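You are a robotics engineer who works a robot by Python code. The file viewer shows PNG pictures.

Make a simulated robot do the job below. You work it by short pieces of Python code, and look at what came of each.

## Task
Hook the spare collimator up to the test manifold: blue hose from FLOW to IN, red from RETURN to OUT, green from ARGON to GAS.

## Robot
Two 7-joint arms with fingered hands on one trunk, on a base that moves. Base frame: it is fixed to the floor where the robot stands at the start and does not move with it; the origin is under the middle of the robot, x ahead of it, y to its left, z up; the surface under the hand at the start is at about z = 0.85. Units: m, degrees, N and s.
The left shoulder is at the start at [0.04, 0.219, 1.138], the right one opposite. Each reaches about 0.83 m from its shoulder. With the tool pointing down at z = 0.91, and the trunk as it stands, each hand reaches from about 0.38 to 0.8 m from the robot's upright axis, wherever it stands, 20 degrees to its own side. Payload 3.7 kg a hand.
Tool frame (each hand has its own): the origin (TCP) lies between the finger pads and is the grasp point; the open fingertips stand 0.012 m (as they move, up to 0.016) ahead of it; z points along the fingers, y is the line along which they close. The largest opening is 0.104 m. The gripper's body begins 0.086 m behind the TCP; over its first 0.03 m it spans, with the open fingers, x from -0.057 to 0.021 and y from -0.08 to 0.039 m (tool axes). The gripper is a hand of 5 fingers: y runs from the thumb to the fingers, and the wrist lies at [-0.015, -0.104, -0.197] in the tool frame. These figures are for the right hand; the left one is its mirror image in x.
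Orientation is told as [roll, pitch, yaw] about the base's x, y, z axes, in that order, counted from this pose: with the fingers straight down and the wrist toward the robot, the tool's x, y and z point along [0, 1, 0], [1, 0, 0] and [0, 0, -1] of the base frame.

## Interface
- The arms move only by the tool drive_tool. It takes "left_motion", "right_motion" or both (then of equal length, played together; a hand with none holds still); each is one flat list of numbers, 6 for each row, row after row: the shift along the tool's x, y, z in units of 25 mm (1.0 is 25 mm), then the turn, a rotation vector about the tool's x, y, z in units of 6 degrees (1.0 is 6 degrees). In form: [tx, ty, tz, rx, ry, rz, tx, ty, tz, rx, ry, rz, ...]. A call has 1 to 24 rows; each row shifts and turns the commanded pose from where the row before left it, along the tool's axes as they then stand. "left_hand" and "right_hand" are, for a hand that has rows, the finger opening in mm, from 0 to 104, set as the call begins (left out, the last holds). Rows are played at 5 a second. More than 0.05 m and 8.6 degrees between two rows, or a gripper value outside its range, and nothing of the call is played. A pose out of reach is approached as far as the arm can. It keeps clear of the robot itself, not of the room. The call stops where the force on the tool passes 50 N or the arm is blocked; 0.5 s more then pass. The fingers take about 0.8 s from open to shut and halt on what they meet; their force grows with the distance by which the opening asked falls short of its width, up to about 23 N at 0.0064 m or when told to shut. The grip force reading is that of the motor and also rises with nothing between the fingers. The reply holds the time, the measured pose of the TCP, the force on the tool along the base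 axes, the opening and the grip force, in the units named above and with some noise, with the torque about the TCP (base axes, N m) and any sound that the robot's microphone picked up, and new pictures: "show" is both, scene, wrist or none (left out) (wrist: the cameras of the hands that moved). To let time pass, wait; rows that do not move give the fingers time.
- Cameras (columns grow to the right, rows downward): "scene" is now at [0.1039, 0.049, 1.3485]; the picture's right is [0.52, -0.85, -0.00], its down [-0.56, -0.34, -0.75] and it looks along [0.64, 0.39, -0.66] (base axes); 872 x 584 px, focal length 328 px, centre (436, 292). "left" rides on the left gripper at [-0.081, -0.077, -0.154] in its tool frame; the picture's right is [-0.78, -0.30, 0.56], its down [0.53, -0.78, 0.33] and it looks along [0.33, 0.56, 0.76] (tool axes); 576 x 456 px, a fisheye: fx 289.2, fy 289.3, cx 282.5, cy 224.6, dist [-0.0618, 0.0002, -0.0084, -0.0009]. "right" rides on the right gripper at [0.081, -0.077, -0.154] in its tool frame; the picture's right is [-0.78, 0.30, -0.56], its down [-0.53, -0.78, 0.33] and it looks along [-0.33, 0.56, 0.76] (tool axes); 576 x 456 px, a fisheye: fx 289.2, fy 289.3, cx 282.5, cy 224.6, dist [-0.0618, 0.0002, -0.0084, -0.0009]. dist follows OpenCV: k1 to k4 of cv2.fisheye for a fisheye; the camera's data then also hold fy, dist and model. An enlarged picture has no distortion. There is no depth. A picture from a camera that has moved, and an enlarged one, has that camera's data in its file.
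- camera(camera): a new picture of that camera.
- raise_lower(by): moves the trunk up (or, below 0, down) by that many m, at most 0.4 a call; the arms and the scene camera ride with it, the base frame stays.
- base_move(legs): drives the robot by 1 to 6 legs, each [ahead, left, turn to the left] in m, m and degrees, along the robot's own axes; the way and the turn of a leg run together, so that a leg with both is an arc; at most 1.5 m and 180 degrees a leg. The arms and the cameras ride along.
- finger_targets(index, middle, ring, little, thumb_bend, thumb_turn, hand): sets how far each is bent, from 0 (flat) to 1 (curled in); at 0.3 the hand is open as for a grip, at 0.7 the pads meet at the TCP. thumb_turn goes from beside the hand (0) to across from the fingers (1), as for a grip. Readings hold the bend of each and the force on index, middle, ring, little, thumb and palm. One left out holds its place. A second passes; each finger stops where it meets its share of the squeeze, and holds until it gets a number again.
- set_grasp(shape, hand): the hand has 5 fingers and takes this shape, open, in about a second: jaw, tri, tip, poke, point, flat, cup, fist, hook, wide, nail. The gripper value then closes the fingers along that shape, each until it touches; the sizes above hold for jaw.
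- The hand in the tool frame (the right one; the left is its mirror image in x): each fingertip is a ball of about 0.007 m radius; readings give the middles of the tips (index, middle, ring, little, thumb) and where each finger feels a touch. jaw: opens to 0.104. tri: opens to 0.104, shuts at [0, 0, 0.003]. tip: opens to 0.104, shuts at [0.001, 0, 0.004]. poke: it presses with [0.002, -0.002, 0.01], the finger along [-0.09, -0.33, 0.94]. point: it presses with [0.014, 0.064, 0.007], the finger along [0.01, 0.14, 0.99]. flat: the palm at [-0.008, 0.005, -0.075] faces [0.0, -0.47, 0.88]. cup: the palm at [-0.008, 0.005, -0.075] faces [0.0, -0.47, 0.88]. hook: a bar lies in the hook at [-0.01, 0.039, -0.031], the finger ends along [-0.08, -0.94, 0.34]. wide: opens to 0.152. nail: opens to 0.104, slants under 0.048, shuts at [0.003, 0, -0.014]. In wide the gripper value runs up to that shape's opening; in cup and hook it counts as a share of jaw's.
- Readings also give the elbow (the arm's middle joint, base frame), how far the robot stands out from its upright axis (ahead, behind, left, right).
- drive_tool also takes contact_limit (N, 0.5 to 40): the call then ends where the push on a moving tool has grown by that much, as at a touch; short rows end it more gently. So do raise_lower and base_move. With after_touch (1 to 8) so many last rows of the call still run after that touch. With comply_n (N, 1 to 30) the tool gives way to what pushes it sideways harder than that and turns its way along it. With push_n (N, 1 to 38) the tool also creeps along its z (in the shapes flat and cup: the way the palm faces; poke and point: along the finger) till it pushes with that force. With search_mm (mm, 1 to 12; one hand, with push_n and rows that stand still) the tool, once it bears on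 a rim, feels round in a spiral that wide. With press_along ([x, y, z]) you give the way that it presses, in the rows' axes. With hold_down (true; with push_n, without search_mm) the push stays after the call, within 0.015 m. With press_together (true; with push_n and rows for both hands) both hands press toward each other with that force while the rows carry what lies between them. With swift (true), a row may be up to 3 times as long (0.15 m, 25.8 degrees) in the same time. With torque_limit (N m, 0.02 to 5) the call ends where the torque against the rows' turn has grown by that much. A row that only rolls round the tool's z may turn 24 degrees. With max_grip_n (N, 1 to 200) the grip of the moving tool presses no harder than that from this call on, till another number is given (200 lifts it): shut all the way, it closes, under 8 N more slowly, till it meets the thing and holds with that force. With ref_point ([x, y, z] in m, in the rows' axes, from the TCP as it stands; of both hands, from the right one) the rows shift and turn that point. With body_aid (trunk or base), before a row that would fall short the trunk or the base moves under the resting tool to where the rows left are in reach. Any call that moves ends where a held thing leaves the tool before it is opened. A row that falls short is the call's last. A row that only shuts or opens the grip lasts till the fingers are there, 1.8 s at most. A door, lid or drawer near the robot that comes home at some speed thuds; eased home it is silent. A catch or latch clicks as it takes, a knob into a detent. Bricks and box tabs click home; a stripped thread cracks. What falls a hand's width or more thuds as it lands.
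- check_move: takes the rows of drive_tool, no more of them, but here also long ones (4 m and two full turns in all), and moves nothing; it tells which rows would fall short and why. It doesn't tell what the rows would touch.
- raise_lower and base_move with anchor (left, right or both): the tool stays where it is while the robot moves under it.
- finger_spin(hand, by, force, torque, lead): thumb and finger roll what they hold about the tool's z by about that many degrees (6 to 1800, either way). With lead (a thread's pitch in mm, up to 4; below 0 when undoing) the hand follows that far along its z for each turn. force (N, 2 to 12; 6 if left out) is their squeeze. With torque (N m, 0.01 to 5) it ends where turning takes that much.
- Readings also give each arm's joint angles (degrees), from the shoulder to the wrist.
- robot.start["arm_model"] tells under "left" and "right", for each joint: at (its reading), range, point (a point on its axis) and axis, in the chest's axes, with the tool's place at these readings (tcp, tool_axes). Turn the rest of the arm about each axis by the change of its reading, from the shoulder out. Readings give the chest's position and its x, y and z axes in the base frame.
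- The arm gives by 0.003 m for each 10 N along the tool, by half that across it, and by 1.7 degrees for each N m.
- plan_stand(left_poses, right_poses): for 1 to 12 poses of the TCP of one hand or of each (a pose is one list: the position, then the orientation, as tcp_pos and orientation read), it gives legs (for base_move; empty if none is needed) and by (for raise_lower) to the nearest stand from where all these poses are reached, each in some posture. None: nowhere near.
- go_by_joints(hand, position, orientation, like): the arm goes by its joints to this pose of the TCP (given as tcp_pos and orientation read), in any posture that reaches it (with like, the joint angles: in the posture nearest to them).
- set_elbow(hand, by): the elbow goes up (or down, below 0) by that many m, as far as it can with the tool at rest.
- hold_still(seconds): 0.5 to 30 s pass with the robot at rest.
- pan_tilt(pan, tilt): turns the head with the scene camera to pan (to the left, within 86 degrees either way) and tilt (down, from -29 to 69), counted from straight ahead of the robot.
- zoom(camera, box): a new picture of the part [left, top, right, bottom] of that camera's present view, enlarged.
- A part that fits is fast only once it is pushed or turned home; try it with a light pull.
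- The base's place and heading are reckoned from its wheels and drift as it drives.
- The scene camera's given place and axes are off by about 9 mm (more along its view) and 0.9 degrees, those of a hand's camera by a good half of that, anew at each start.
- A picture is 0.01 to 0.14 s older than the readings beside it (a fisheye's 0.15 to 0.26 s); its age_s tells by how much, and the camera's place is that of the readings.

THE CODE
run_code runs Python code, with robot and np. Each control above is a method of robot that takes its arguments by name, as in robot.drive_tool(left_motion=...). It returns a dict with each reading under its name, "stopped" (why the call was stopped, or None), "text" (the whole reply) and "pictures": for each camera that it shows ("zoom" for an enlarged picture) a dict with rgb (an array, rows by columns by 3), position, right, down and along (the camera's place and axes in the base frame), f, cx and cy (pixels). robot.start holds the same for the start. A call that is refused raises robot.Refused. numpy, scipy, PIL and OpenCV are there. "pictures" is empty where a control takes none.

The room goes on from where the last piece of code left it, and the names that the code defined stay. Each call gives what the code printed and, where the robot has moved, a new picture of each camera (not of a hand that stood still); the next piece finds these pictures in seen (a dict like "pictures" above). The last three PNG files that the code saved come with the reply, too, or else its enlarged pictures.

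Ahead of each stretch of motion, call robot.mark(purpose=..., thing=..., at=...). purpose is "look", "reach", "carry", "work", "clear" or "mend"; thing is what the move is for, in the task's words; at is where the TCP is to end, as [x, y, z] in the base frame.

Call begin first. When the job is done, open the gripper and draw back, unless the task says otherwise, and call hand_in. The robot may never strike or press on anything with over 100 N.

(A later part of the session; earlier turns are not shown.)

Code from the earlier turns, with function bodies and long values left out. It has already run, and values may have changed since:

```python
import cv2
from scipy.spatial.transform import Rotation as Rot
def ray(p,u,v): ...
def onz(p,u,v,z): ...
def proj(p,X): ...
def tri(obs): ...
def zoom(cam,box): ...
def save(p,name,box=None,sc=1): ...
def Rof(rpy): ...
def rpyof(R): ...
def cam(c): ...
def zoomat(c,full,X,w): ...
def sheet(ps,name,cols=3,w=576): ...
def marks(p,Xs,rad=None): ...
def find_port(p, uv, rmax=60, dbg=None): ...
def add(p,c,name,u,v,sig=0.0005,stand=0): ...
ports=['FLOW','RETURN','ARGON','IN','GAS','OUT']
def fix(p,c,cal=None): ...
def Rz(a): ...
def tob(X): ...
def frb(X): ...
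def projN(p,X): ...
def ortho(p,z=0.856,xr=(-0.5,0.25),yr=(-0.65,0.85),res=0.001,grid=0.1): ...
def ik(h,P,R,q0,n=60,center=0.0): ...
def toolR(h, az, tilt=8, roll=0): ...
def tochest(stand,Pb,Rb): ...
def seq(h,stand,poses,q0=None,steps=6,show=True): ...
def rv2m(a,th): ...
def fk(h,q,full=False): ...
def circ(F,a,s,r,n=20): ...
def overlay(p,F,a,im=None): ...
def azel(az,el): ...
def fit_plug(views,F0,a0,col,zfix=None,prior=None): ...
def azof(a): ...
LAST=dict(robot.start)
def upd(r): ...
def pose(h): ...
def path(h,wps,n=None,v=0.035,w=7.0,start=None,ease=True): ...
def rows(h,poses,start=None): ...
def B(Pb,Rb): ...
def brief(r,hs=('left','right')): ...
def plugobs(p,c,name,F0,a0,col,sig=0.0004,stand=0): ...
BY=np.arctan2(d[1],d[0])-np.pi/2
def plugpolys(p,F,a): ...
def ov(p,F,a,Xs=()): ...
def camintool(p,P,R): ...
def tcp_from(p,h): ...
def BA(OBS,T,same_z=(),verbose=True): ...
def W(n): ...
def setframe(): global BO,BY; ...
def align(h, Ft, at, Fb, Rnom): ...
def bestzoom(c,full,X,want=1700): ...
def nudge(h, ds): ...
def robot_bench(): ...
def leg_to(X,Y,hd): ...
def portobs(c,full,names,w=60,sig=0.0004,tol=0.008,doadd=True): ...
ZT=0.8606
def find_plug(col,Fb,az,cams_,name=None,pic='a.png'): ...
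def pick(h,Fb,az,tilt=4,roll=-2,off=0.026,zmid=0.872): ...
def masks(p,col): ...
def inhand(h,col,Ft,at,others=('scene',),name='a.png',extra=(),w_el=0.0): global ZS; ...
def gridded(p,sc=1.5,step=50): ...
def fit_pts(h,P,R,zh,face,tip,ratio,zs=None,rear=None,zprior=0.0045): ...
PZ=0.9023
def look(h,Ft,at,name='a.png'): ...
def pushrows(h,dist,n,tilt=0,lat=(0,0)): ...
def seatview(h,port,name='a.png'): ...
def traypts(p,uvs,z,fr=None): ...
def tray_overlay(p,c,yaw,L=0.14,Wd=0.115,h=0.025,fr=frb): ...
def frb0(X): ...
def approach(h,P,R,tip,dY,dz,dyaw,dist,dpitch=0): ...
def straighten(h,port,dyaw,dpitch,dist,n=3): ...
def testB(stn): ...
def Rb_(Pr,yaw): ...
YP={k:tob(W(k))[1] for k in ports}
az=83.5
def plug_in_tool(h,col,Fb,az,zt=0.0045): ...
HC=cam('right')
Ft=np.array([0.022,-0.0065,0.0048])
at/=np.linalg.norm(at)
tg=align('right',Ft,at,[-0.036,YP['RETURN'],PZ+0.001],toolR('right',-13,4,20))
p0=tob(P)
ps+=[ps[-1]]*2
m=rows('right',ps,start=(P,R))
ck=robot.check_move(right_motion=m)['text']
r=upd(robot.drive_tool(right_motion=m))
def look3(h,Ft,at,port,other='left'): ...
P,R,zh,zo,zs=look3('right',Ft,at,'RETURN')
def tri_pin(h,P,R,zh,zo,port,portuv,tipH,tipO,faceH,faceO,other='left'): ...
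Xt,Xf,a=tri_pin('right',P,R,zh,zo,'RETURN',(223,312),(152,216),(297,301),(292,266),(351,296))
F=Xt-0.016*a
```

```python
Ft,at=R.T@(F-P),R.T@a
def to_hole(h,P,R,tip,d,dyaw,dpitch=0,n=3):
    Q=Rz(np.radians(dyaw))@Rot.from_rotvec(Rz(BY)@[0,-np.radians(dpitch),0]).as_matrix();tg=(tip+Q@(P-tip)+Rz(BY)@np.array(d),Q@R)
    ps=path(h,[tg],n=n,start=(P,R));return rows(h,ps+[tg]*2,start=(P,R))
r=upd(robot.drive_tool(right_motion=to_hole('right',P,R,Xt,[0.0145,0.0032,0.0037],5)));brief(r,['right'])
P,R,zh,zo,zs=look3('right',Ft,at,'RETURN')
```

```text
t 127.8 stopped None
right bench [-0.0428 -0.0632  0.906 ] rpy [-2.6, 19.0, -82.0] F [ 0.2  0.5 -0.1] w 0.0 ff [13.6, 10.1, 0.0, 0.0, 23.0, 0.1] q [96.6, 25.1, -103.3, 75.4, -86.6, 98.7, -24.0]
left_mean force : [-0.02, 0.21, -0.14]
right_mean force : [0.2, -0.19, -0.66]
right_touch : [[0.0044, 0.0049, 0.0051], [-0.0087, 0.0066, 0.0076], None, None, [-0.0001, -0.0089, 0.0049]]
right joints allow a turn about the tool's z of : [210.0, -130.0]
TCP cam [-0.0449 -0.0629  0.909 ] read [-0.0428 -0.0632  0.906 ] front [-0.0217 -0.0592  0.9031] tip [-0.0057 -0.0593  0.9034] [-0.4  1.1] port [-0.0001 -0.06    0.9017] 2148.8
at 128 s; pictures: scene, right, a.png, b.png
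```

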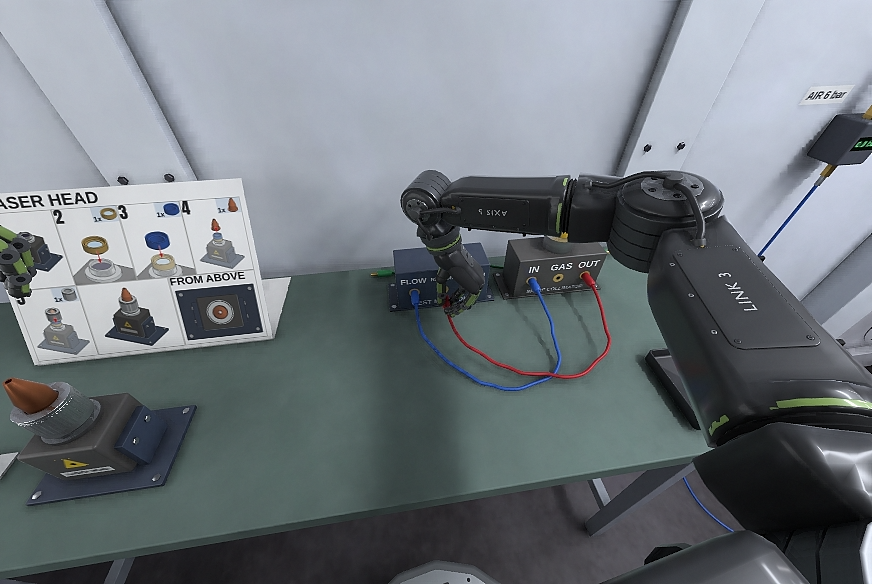

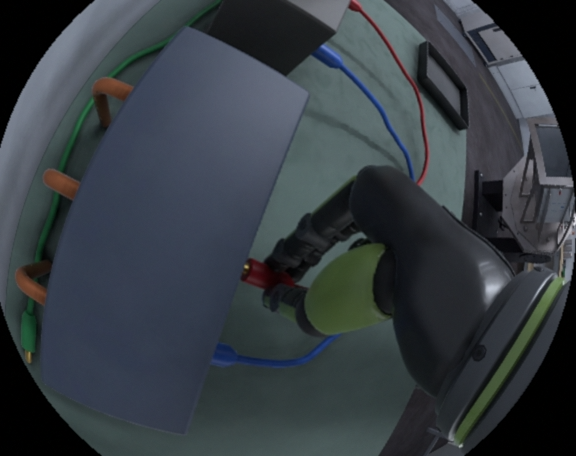

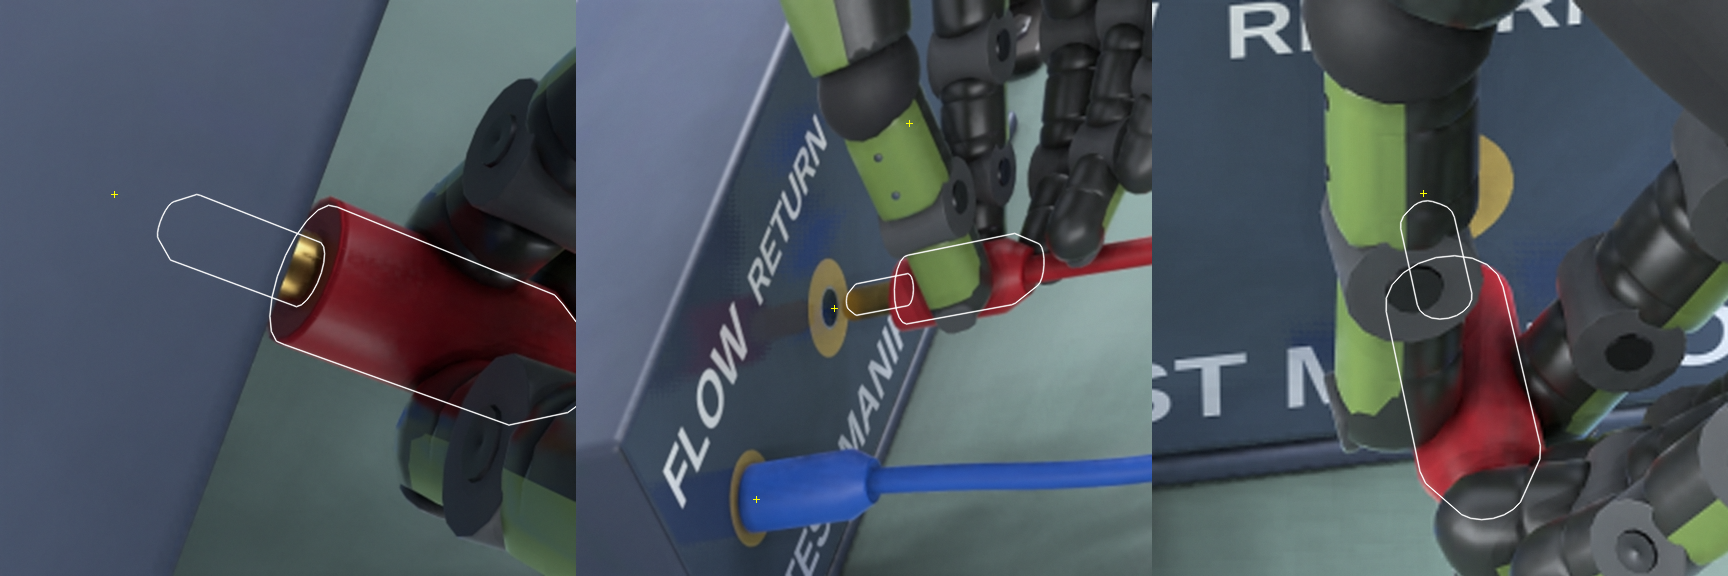

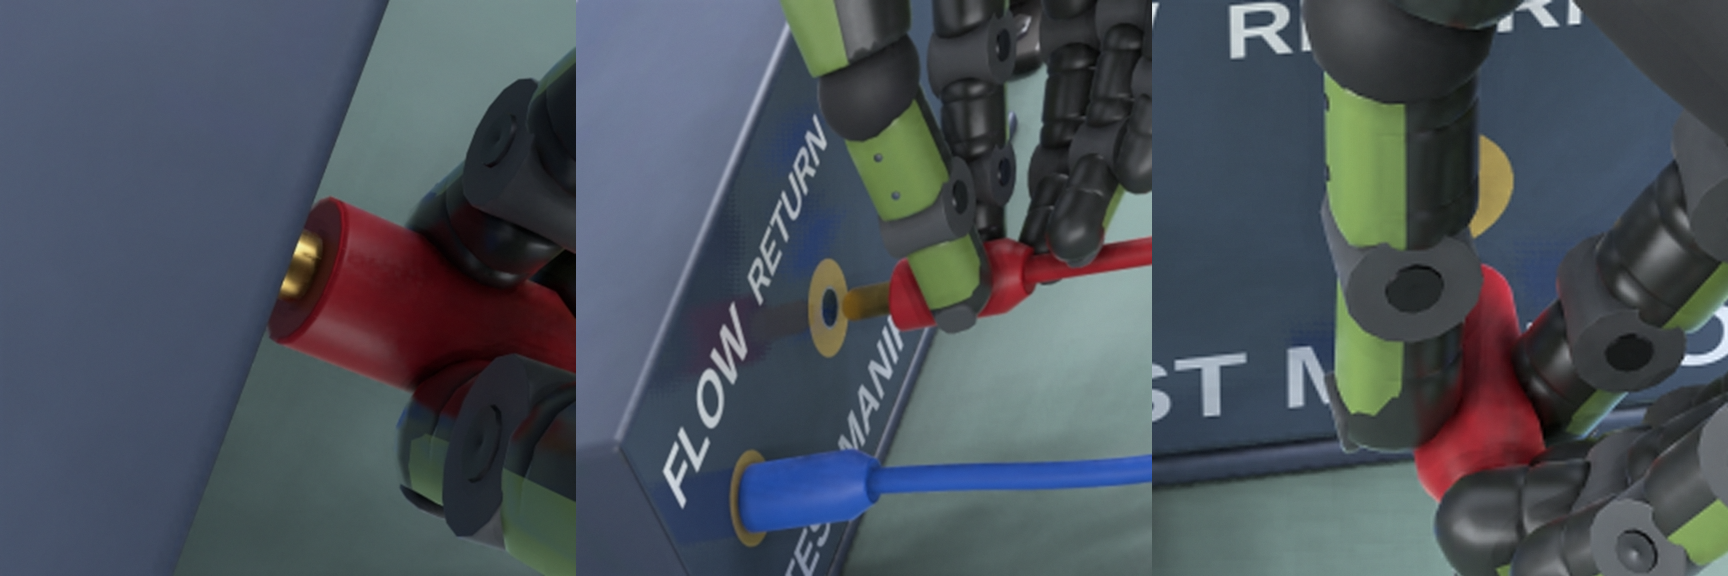

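```python
robot.mark(purpose='work',thing='red hose into RETURN',at=list(P+Rz(BY)@[0.021,0,0]))
r=upd(robot.drive_tool(right_motion=nudge('right',[[0.0035,0,0]]*6+[[0,0,0]]),contact_limit=7));brief(r,['right']);print(r['right_fingertips'])
P,R,zh,zo,zs=look3('right',Ft,at,'RETURN')
```

```text
t 129.8 stopped stopped in row 7 (right hand): the force on the tool changed by as much as was asked; the commanded pose now lies on the row's line, as far along as the tool got
right bench [-0.0278 -0.0642  0.9062] rpy [-2.9, 18.8, -82.2] F [ 0.9 -0.9  0.5] w 0.0 ff [14.9, 8.9, 0.0, 0.0, 23.8, 0.0] q [96.0, 22.9, -103.3, 69.5, -86.9, 99.0, -27.7]
right_touch : [[0.0068, 0.0047, 0.0046], [-0.0106, 0.0052, 0.0074], None, None, [-0.0007, -0.0077, 0.005]]
right joints allow a turn about the tool's z of : [220.0, -130.0]
stopped in row 7 (right hand) : the force on the tool changed by as much as was asked; the commanded pose now lies on the row's line, as far along as the tool got
[[0.0072, 0.0062, 0.0053], [-0.0111, 0.0102, 0.0071], [-0.0266, -0.0038, -0.0017], [-0.0429, 0.0015, -0.0123], [-0.0019, -0.0129, 0.0031]]
TCP cam [-0.0274 -0.0627  0.9074] read [-0.0278 -0.0642  0.9062] front [-0.0042 -0.0591  0.9014] tip [ 0.0118 -0.0593  0.9016] [-0.5  0.9] port [-0.0001 -0.06    0.9017] 2148.8
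at 130 s; pictures: scene, right, a.png, b.png
```

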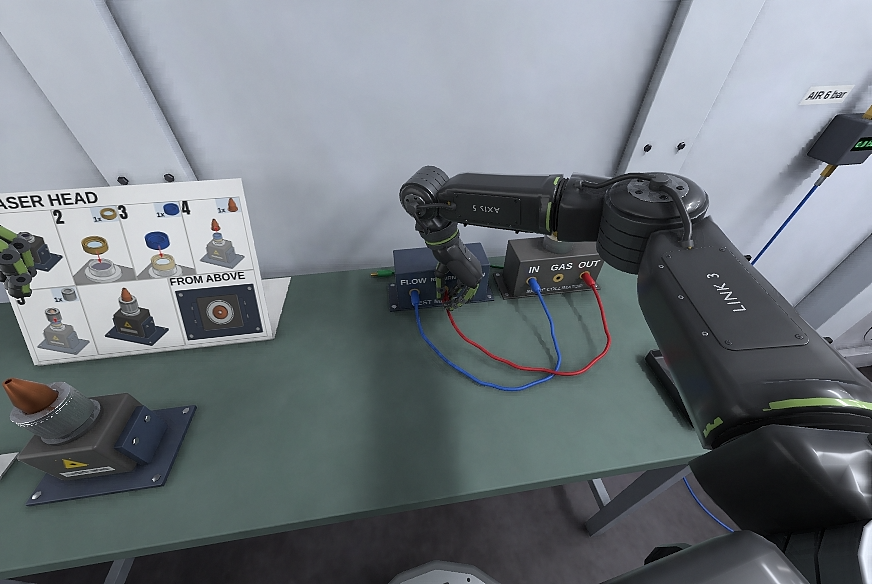

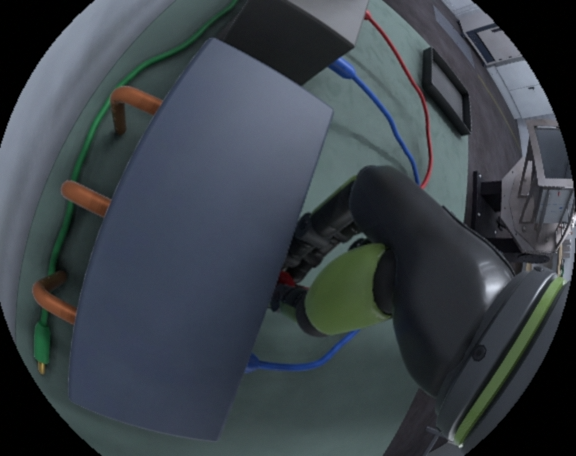

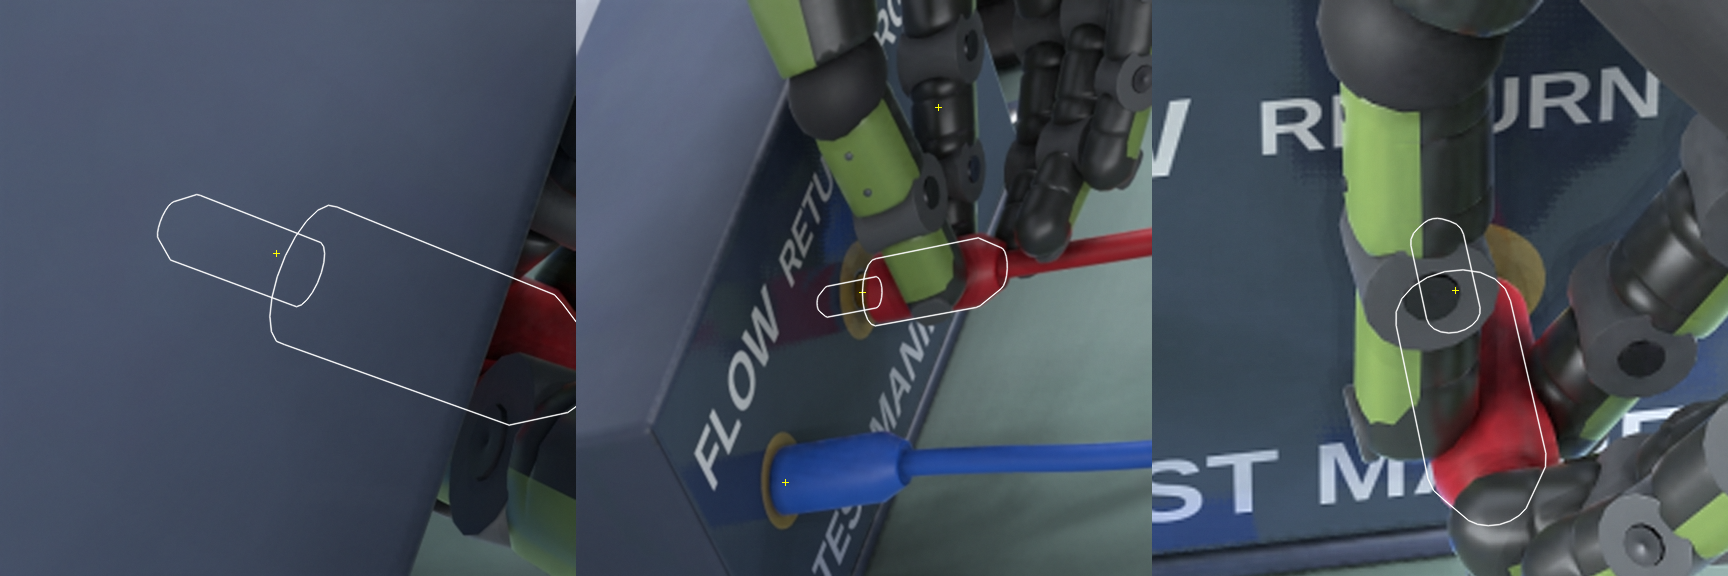

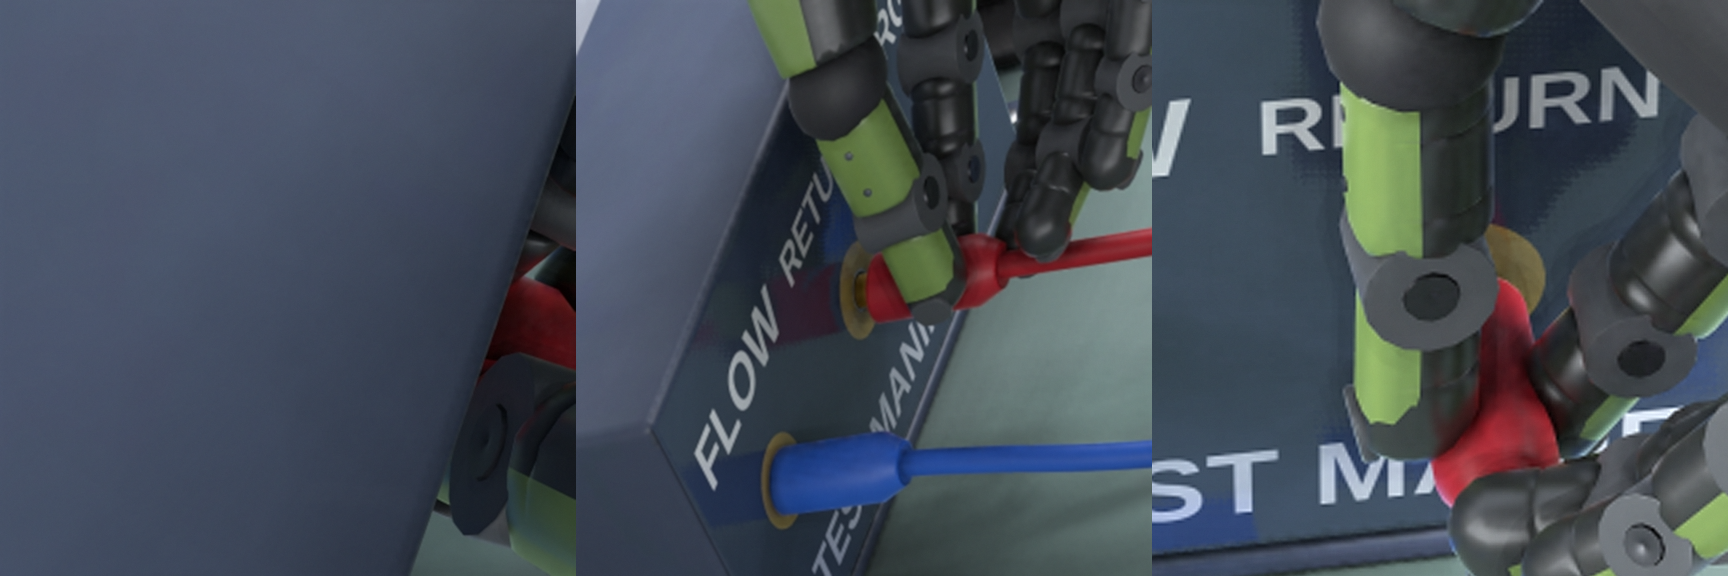

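```python
r=upd(robot.drive_tool(right_motion=pushrows('right',0.0165,6,5.5,(0.001,0)),contact_limit=34));brief(r,['right']);print(r['right_fingertips'])
def seat3(h,port,other='left'):
    SC=cam('scene');OC=cam(other);F=W(port)-Rz(BY)@[0.001,0,0];a=Rz(BY)@[1,0,0]
    zs=zoomat('scene',fix(SC,'scene'),F-0.015*a,40);zo=zoomat(other,fix(OC,other),F-0.01*a,12)
    sheet([cv2.resize(zo['rgb'][140:440,140:440],(576,576),interpolation=cv2.INTER_CUBIC),ov(zs,F,a,[F-0.034*a])[:576,148:724]],'a.png',2)
seat3('right','RETURN')
```

```text
t 131.5 stopped None
right bench [-0.0188 -0.064   0.9075] rpy [1.9, 19.4, -80.5] F [-18.8  -5.    2.9] w 0.0 ff [15.8, 14.6, 0.1, 0.0, 22.4, 0.0] q [96.2, 23.3, -103.9, 71.1, -90.0, 96.2, -25.7]
left_mean force : [-0.11, -0.01, -0.22]
right_mean force : [-16.35, -10.24, 2.29]
right_touch : [[0.0066, 0.0059, 0.0064], [-0.0106, 0.0082, 0.0067], None, None, [-0.0041, -0.0067, 0.0039]]
right joints allow a turn about the tool's z of : [210.0, -140.0]
heard : snap
[[0.007, 0.0068, 0.005], [-0.0122, 0.0111, 0.0069], [-0.0266, -0.0038, -0.0017], [-0.0429, 0.0015, -0.0123], [-0.0038, -0.0105, 0.003]]
at 132 s; pictures: scene, right, a.png
```

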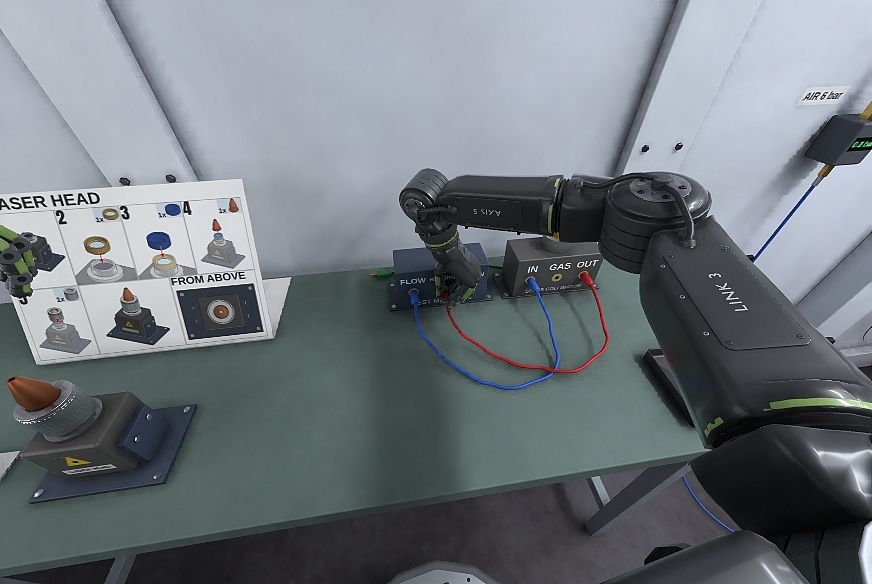

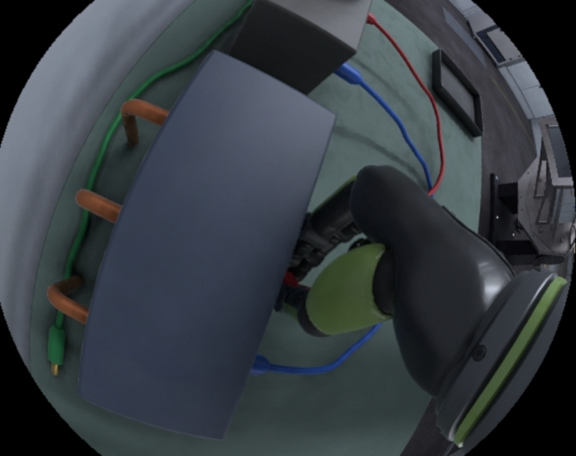

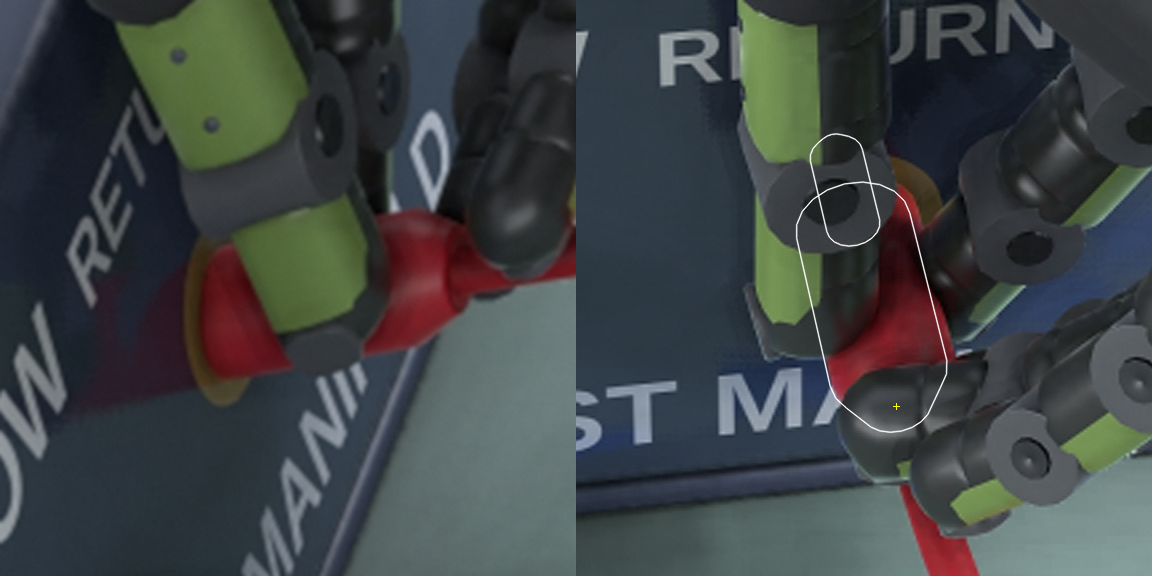

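```python
robot.mark(purpose='work',thing='red hose in RETURN, light pull',at=list(pose('right')[0]-Rz(BY)@[0.003,0,0]))
r=upd(robot.drive_tool(right_motion=nudge('right',[[-0.003,0,0]]*4+[[0,0,0]]*2)));brief(r,['right'])
assert 'heard' not in r
Fb=np.array([0.1228,0.0777,ZT]);az=89.5;G=Fb-0.018*azel(az,0);Rg=toolR('right',az,1,-1)
P,R=pose('right');p0=tob(P);Rb=Rz(BY).T@R
ps=[(P+Rz(BY)@[0.0015,0,0],R)]*2
ps+=path('right',[B(p0+Rb@[0,0,-0.045]+[-0.008,0,0],Rb),B([-0.03,0.02,1.01],toolR('right',45,2,8)),B([0.085,0.07,1.0],toolR('right',83,1,0)),B([G[0],G[1],0.955],Rg)],start=ps[-1],v=0.036,w=7.4);ps+=[ps[-1]]*2
m=rows('right',ps);ck=robot.check_move(right_motion=m)['text'];print(len(ps),ck);assert ck.startswith('every')
robot.mark(purpose='reach',thing='green hose, left plug',at=list(frb([G[0],G[1],0.863])))
r=upd(robot.drive_tool(right_motion=m,right_hand=29));brief(r,['right'])
res=find_plug('green',Fb,az,('right','left'))
SC=cam('scene');LC=cam('left');X=frb([0.09,0.04,0.97])
sheet([zoomat('left',fix(LC,'left'),X,60),zoomat('scene',fix(SC,'scene'),X,146)],'b.png',2)
```

```text
t 132.8 stopped None
right bench [-0.0224 -0.0626  0.9069] rpy [3.0, 19.8, -80.3] F [ 2.6 -1.6  2.4] w 0.0 ff [14.7, 9.7, 0.1, 0.1, 22.9, 0.0] q [96.7, 24.9, -103.7, 75.0, -90.6, 95.8, -23.0]
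left_mean force : [0.33, -0.27, -0.07]
right_mean force : [3.05, -1.89, 2.59]
right_touch : [[0.0069, 0.0052, 0.0058], [-0.0104, 0.0066, 0.007], None, None, [-0.001, -0.0081, 0.0048]]
right joints allow a turn about the tool's z of : [210.0, -140.0]
22 every row is in reach
right fingertips at the last pose, as now bent (base frame): [[0.75, 0.111, 0.949], [0.76, 0.095, 0.946], [0.751, 0.076, 0.955], [0.761, 0.062, 0.965], [0.735, 0.097, 0.95]]
t 137.4 stopped None
right bench [0.1232 0.0599 0.9542] rpy [0.8, -0.8, 18.0] F [ 0.1 -0.3  0.2] w 0.0305 ff [0.0, 0.0, 0.1, 0.1, 0.1, 0.0] q [95.0, 3.8, -101.7, 39.7, -106.5, 59.9, -127.8]
left_mean force : [-0.35, 0.28, 0.2]
right_mean force : [0.34, 0.29, -0.21]
right joints allow a turn about the tool's z of : [20.0, -30.0]
right 1451 [0.1242 0.077  0.8606] [89.5  0. ]
left 2149 [0.1211 0.0772 0.8606] [88.5  0. ]
at 137 s; pictures: scene, right, a.png, b.png
```

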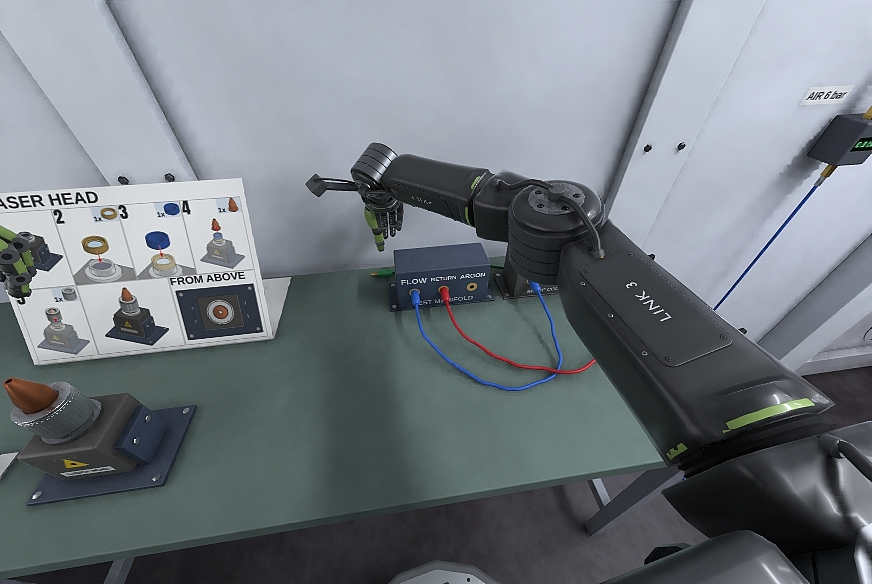

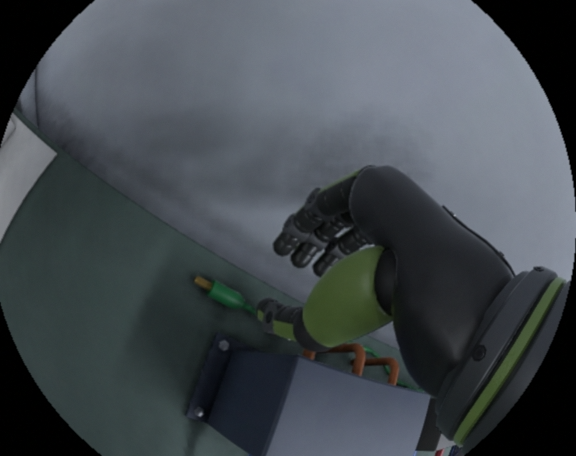

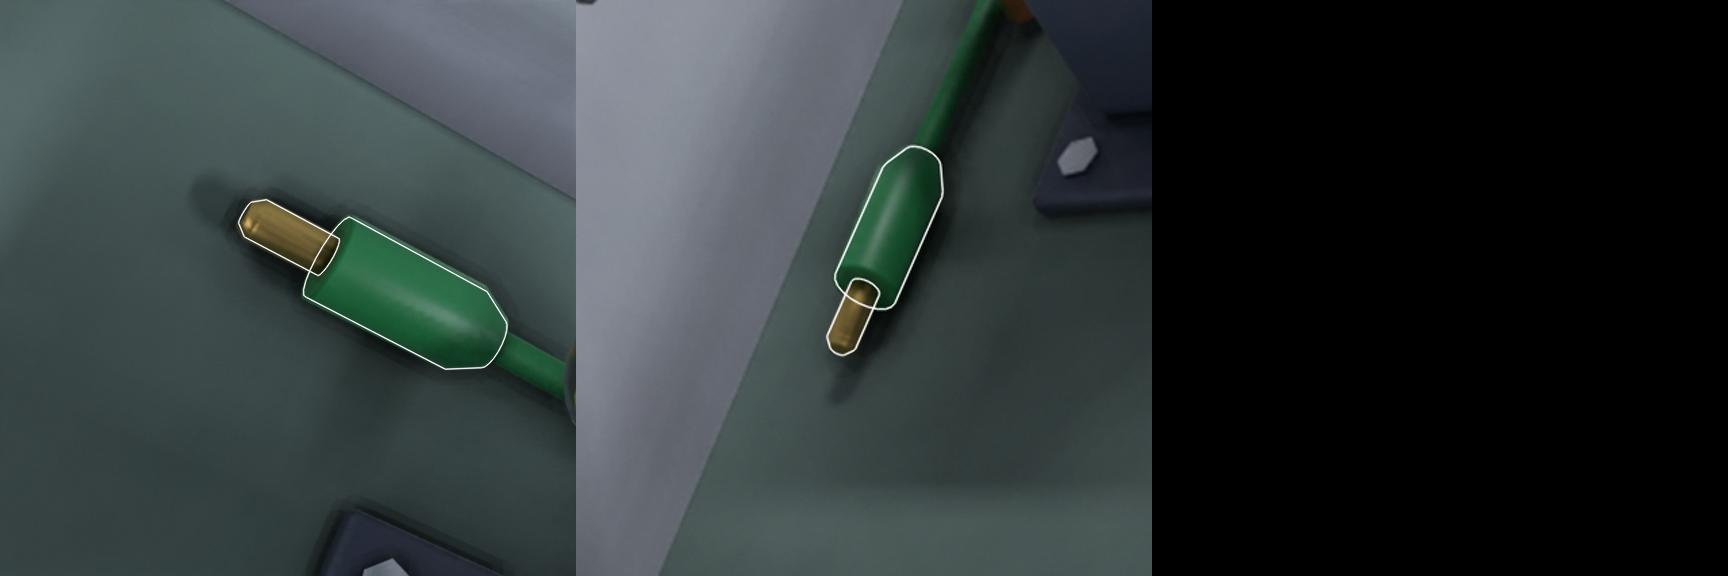

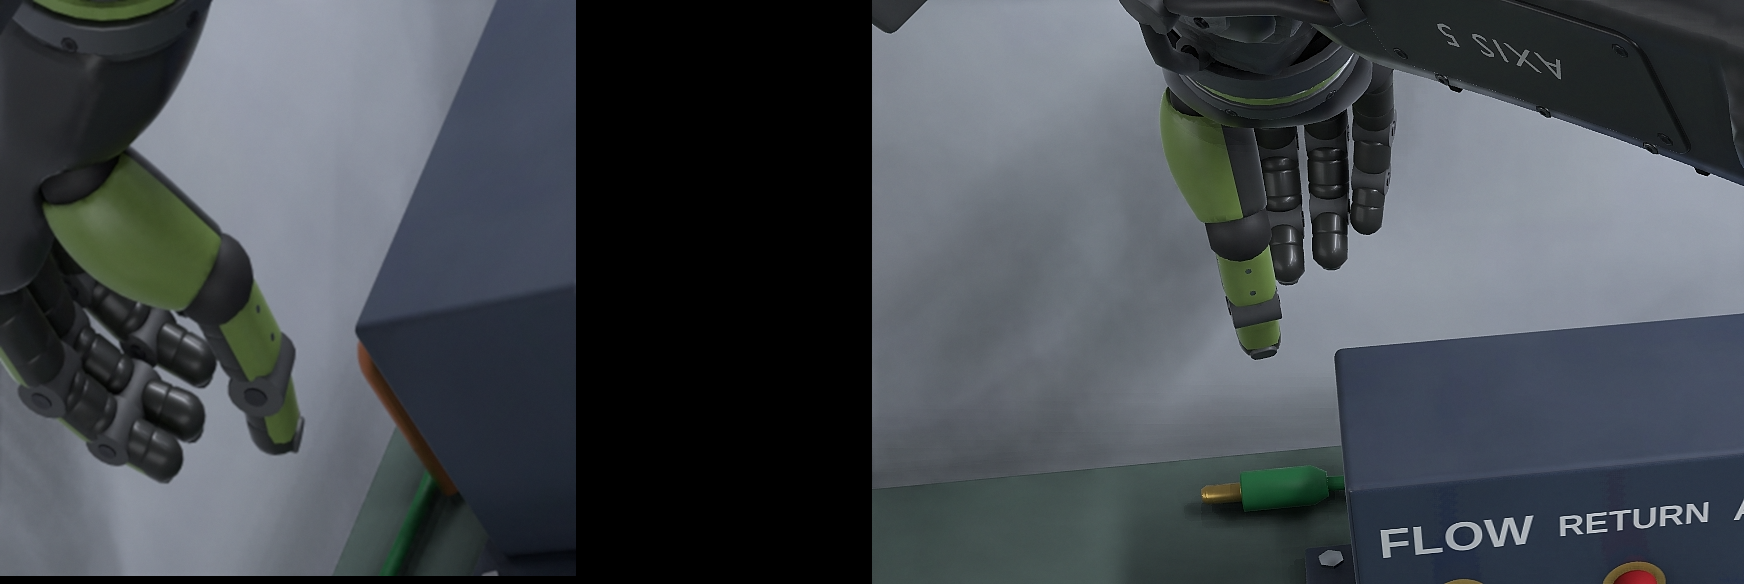

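```python
Fb=np.array([0.1232,0.0772,ZT]);az=89.3;G=Fb-0.018*azel(az,0);Rg=toolR('right',az,1,-1)
P,R=tcp_from(cam('right'),'right');P=(P+pose('right')[0])/2
ps=path('right',[B([G[0],G[1],0.888],Rg)],n=4,start=(P,R))
r=upd(robot.drive_tool(right_motion=rows('right',ps,start=(P,R))));brief(r,['right'])
assert r['stopped'] is None and np.linalg.norm(r['right_wrist_force'])<3
r=upd(robot.drive_tool(right_motion=nudge('right',[[0,0,-0.0045]]*4+[[0,0,-0.003]]*4+[[0,0,0]]),contact_limit=4));brief(r,['right']);print(G)
Ft,at=plug_in_tool('right','green',Fb,az,0.0035)
SC=cam('scene');LC=cam('left');X=frb([0.09,0.04,0.92])
sheet([zoomat('left',fix(LC,'left'),X,60),zoomat('scene',fix(SC,'scene'),X,146)],'b.png',2)
```

```text
t 138.6 stopped None
right bench [0.1195 0.0625 0.8861] rpy [1.2, -0.9, 17.9] F [-0.2 -0.   0.9] w 0.0305 ff [0.0, 0.0, 0.1, 0.0, 0.0, 0.0] q [89.1, 3.5, -104.1, 39.4, -109.9, 54.1, -123.7]
right joints allow a turn about the tool's z of : [20.0, -30.0]
t 140.9 stopped stopped in row 9 (right hand): the force on the tool changed by as much as was asked; the commanded pose now lies on the row's line, as far along as the tool got
right bench [0.1225 0.0604 0.8619] rpy [1.2, -0.8, 17.9] F [ 0.1  0.6 -0.4] w 0.0282 ff [0.0, 0.2, 0.0, 0.0, 0.1, 0.0] q [86.3, 2.2, -104.7, 36.4, -110.5, 51.7, -124.0]
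right joints allow a turn about the tool's z of : [20.0, -30.0]
stopped in row 9 (right hand) : the force on the tool changed by as much as was asked; the commanded pose now lies on the row's line, as far along as the tool got
[0.123  0.0592 0.8606]
plug in tool [0.0182 0.0002 0.0008] [0.0171 0.0016 0.0035] [ 0.9997 -0.0083  0.022 ]
at 141 s; pictures: scene, right, a.png, b.png
```

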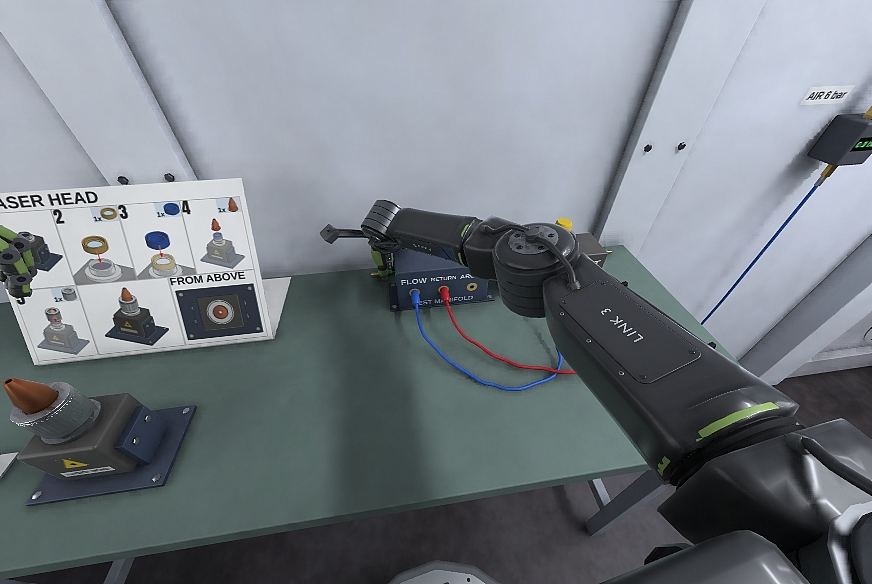

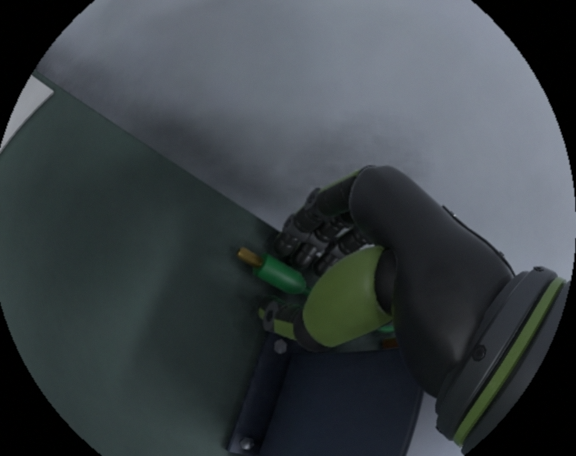

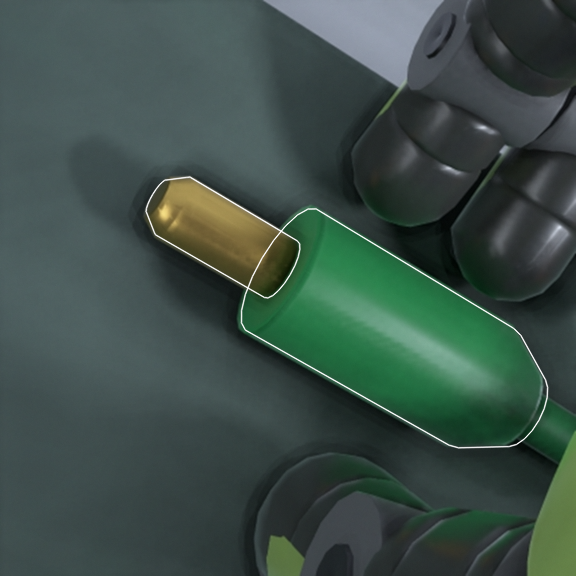

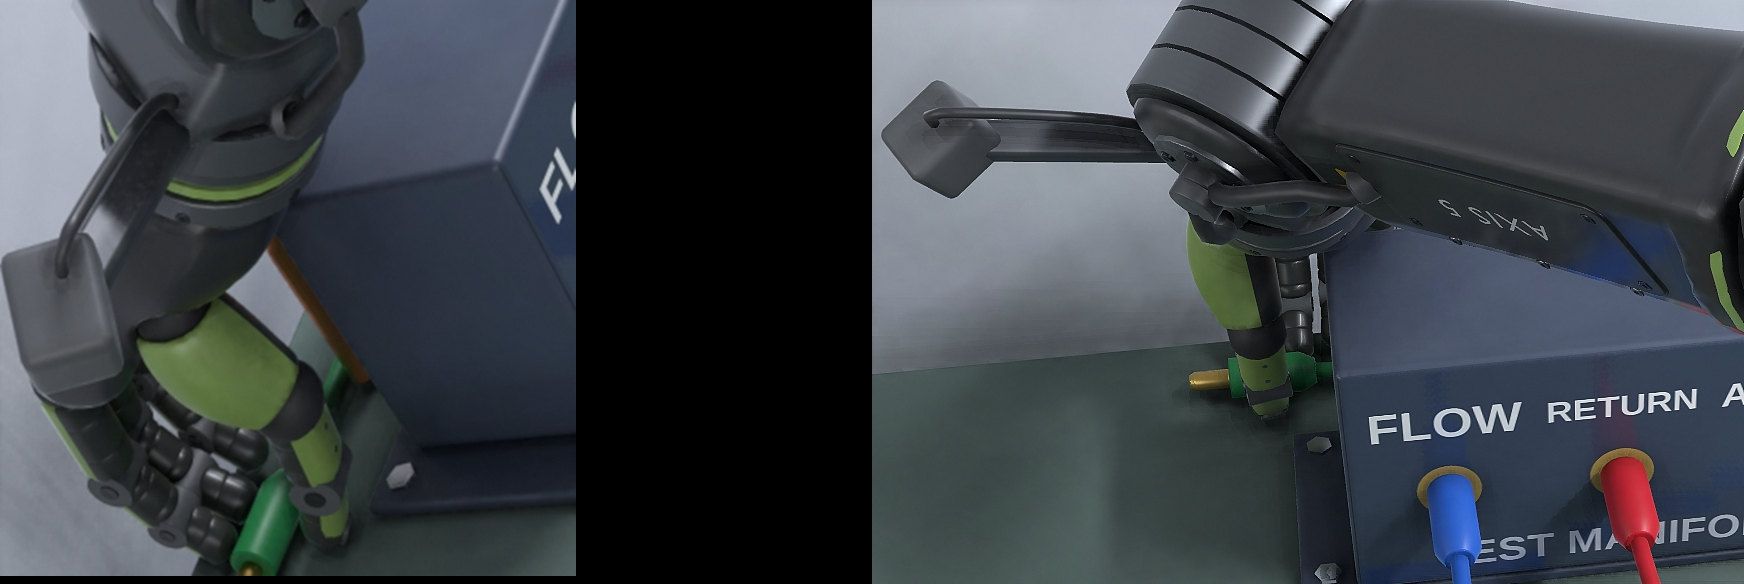

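```python
a=azel(az,0)
r=upd(robot.drive_tool(right_motion=nudge('right',[-0.0008*a+[0.0005,0,-0.0008]]+[[0,0,0]]*6),right_hand=0));brief(r,['right']);print(r['right_fingertips'],r['right_gripper_force'])
HC=cam('right');P,R=tcp_from(HC,'right');Ft=np.array([0.0185,0,0.0035]);at=np.array([1,0,0.02]);at/=np.linalg.norm(at)
zh=zoomat('right',fix(HC,'right'),P+R@Ft,90);save(ov(zh,P+R@Ft,R@at),'c.png')
```

```text
t 142.5 stopped None
right bench [0.1227 0.061  0.8623] rpy [1.3, -1.0, 17.9] F [-0.8  0.4  2.3] w 0.0095 ff [12.0, 11.1, 0.1, 0.0, 20.8, 0.0] q [86.3, 2.1, -104.6, 36.0, -110.4, 51.5, -124.4]
left_mean force : [0.14, -0.1, -0.08]
right_mean force : [-0.39, 0.11, 2.13]
right_touch : [[0.0064, 0.0088, 0.0039], [-0.0106, 0.0083, 0.0058], None, None, [0.0002, -0.007, 0.0031]]
right joints allow a turn about the tool's z of : [20.0, -30.0]
[[0.0069, 0.0132, 0.0045], [-0.0108, 0.0128, 0.0045], [-0.0282, 0.008, -0.0003], [-0.0425, 0.0088, -0.0124], [0.0007, -0.0112, 0.002]] 23.2
at 143 s; pictures: scene, right, c.png
```

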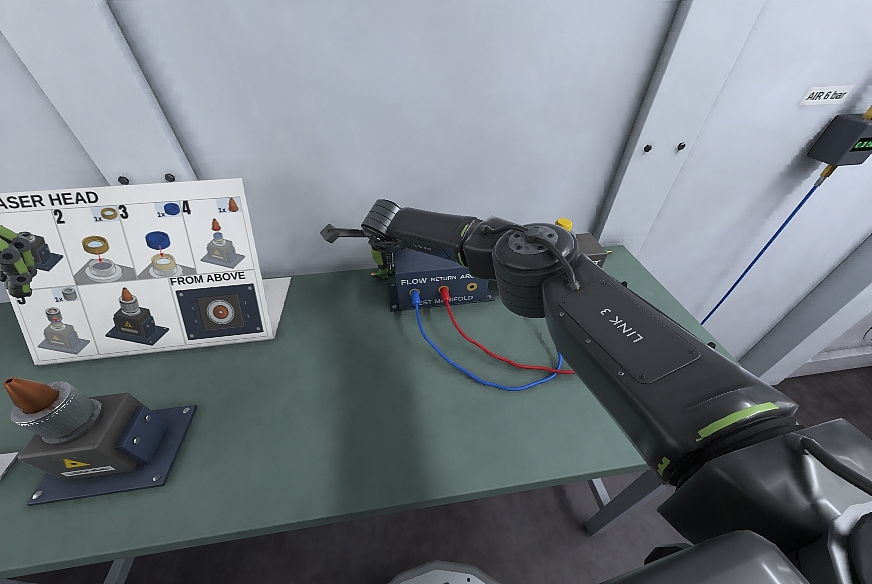

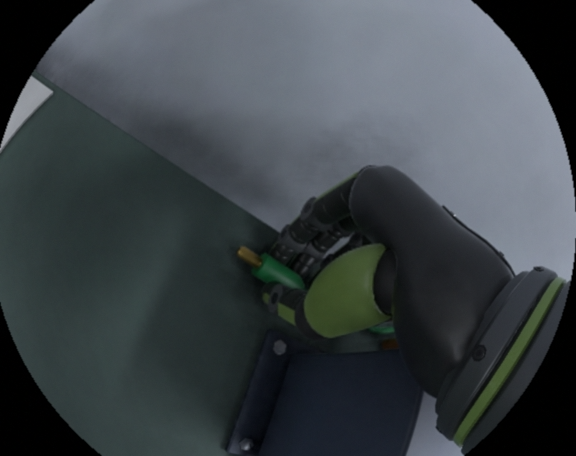

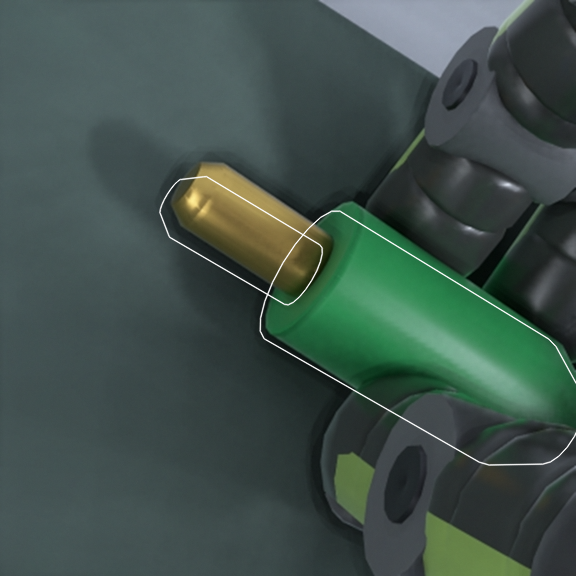

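```python
Ftg,atg=np.array([0.018,0.001,0.0035]),np.array([0.9995,0.025,0.02])
wp=[B([0.121,0.075,0.91],toolR('right',89,3,0)),B([0.112,0.115,1.03],toolR('right',85,28,0)),B([0.107,0.15,1.20],toolR('right',72,58,0)),B([0.09,0.18,1.385],toolR('right',58,80,0))]
ps=path('right',wp,v=0.03,w=7.0,start=(P,R));m=rows('right',ps,start=(P,R));ck=robot.check_move(right_motion=m)['text'];print(len(ps),ck)
_=seq('right',(*robot_bench(),1.1377),[(str(i),tob(p),Rz(BY).T@r_) for i,(p,r_) in enumerate(wp)],q0=LAST['right_joint angles'])
```

```text
20 every row is in reach
right fingertips at the last pose, as now bent (base frame): [[0.693, 0.205, 1.39], [0.692, 0.202, 1.372], [0.686, 0.197, 1.356], [0.683, 0.183, 1.344], [0.668, 0.208, 1.385]]
0          err 0.000 margin  20.9 [  89.   -2. -101.   29. -106.   55. -130.] elbow [-0.22 -0.12  1.13]
1          err 0.000 margin  32.4 [  97.    9.  -92.   48. -102.   52. -114.] elbow [-0.22 -0.18  1.18]
2          err 0.000 margin  37.0 [ 105.   14.  -87.   59. -112.   45.  -76.] elbow [-0.23 -0.2   1.22]
3          err 0.000 margin  27.1 [ 117.    4.  -84.   51. -129.   49.  -46.] elbow [-0.25 -0.15  1.29]
at 143 s; pictures: scene
```

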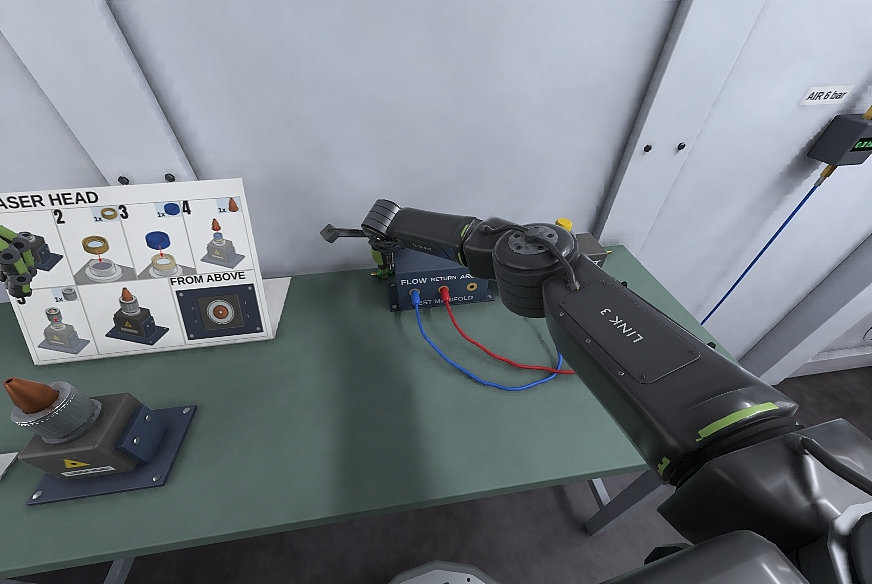

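```python
robot.mark(purpose='carry',thing='green hose plug, out from behind the boxes and to GAS',at=[float(x) for x in np.round(wp[-1][0],3)])
r=upd(robot.drive_tool(right_motion=m,contact_limit=None) if False else robot.drive_tool(right_motion=m))
brief(r)
```

```text
t 147.0 stopped None
left bench [-0.2078  0.4243  1.1413] rpy [-0.2, -0.2, -24.0] F [ 0.2 -0.5 -0.3] w 0.033 ff [0.0, 0.1, 0.0, 0.0, 0.0, 0.0] q [107.3, 71.4, -73.6, 92.7, 113.4, -88.2, -21.5]
right bench [0.0909 0.1761 1.3837] rpy [80.1, 0.3, -13.8] F [-1.3 -0.  -0.3] w 0.0089 ff [12.5, 7.6, 0.1, 0.0, 20.0, 0.0] q [116.2, 6.7, -81.5, 55.9, -131.2, 51.7, -44.2]
right_touch : [[0.007, 0.009, 0.0041], [-0.0113, 0.0092, 0.0045], None, None, [0.0016, -0.007, 0.0028]]
right joints allow a turn about the tool's z of : [40.0, -30.0]
at 147 s; pictures: scene, right
```

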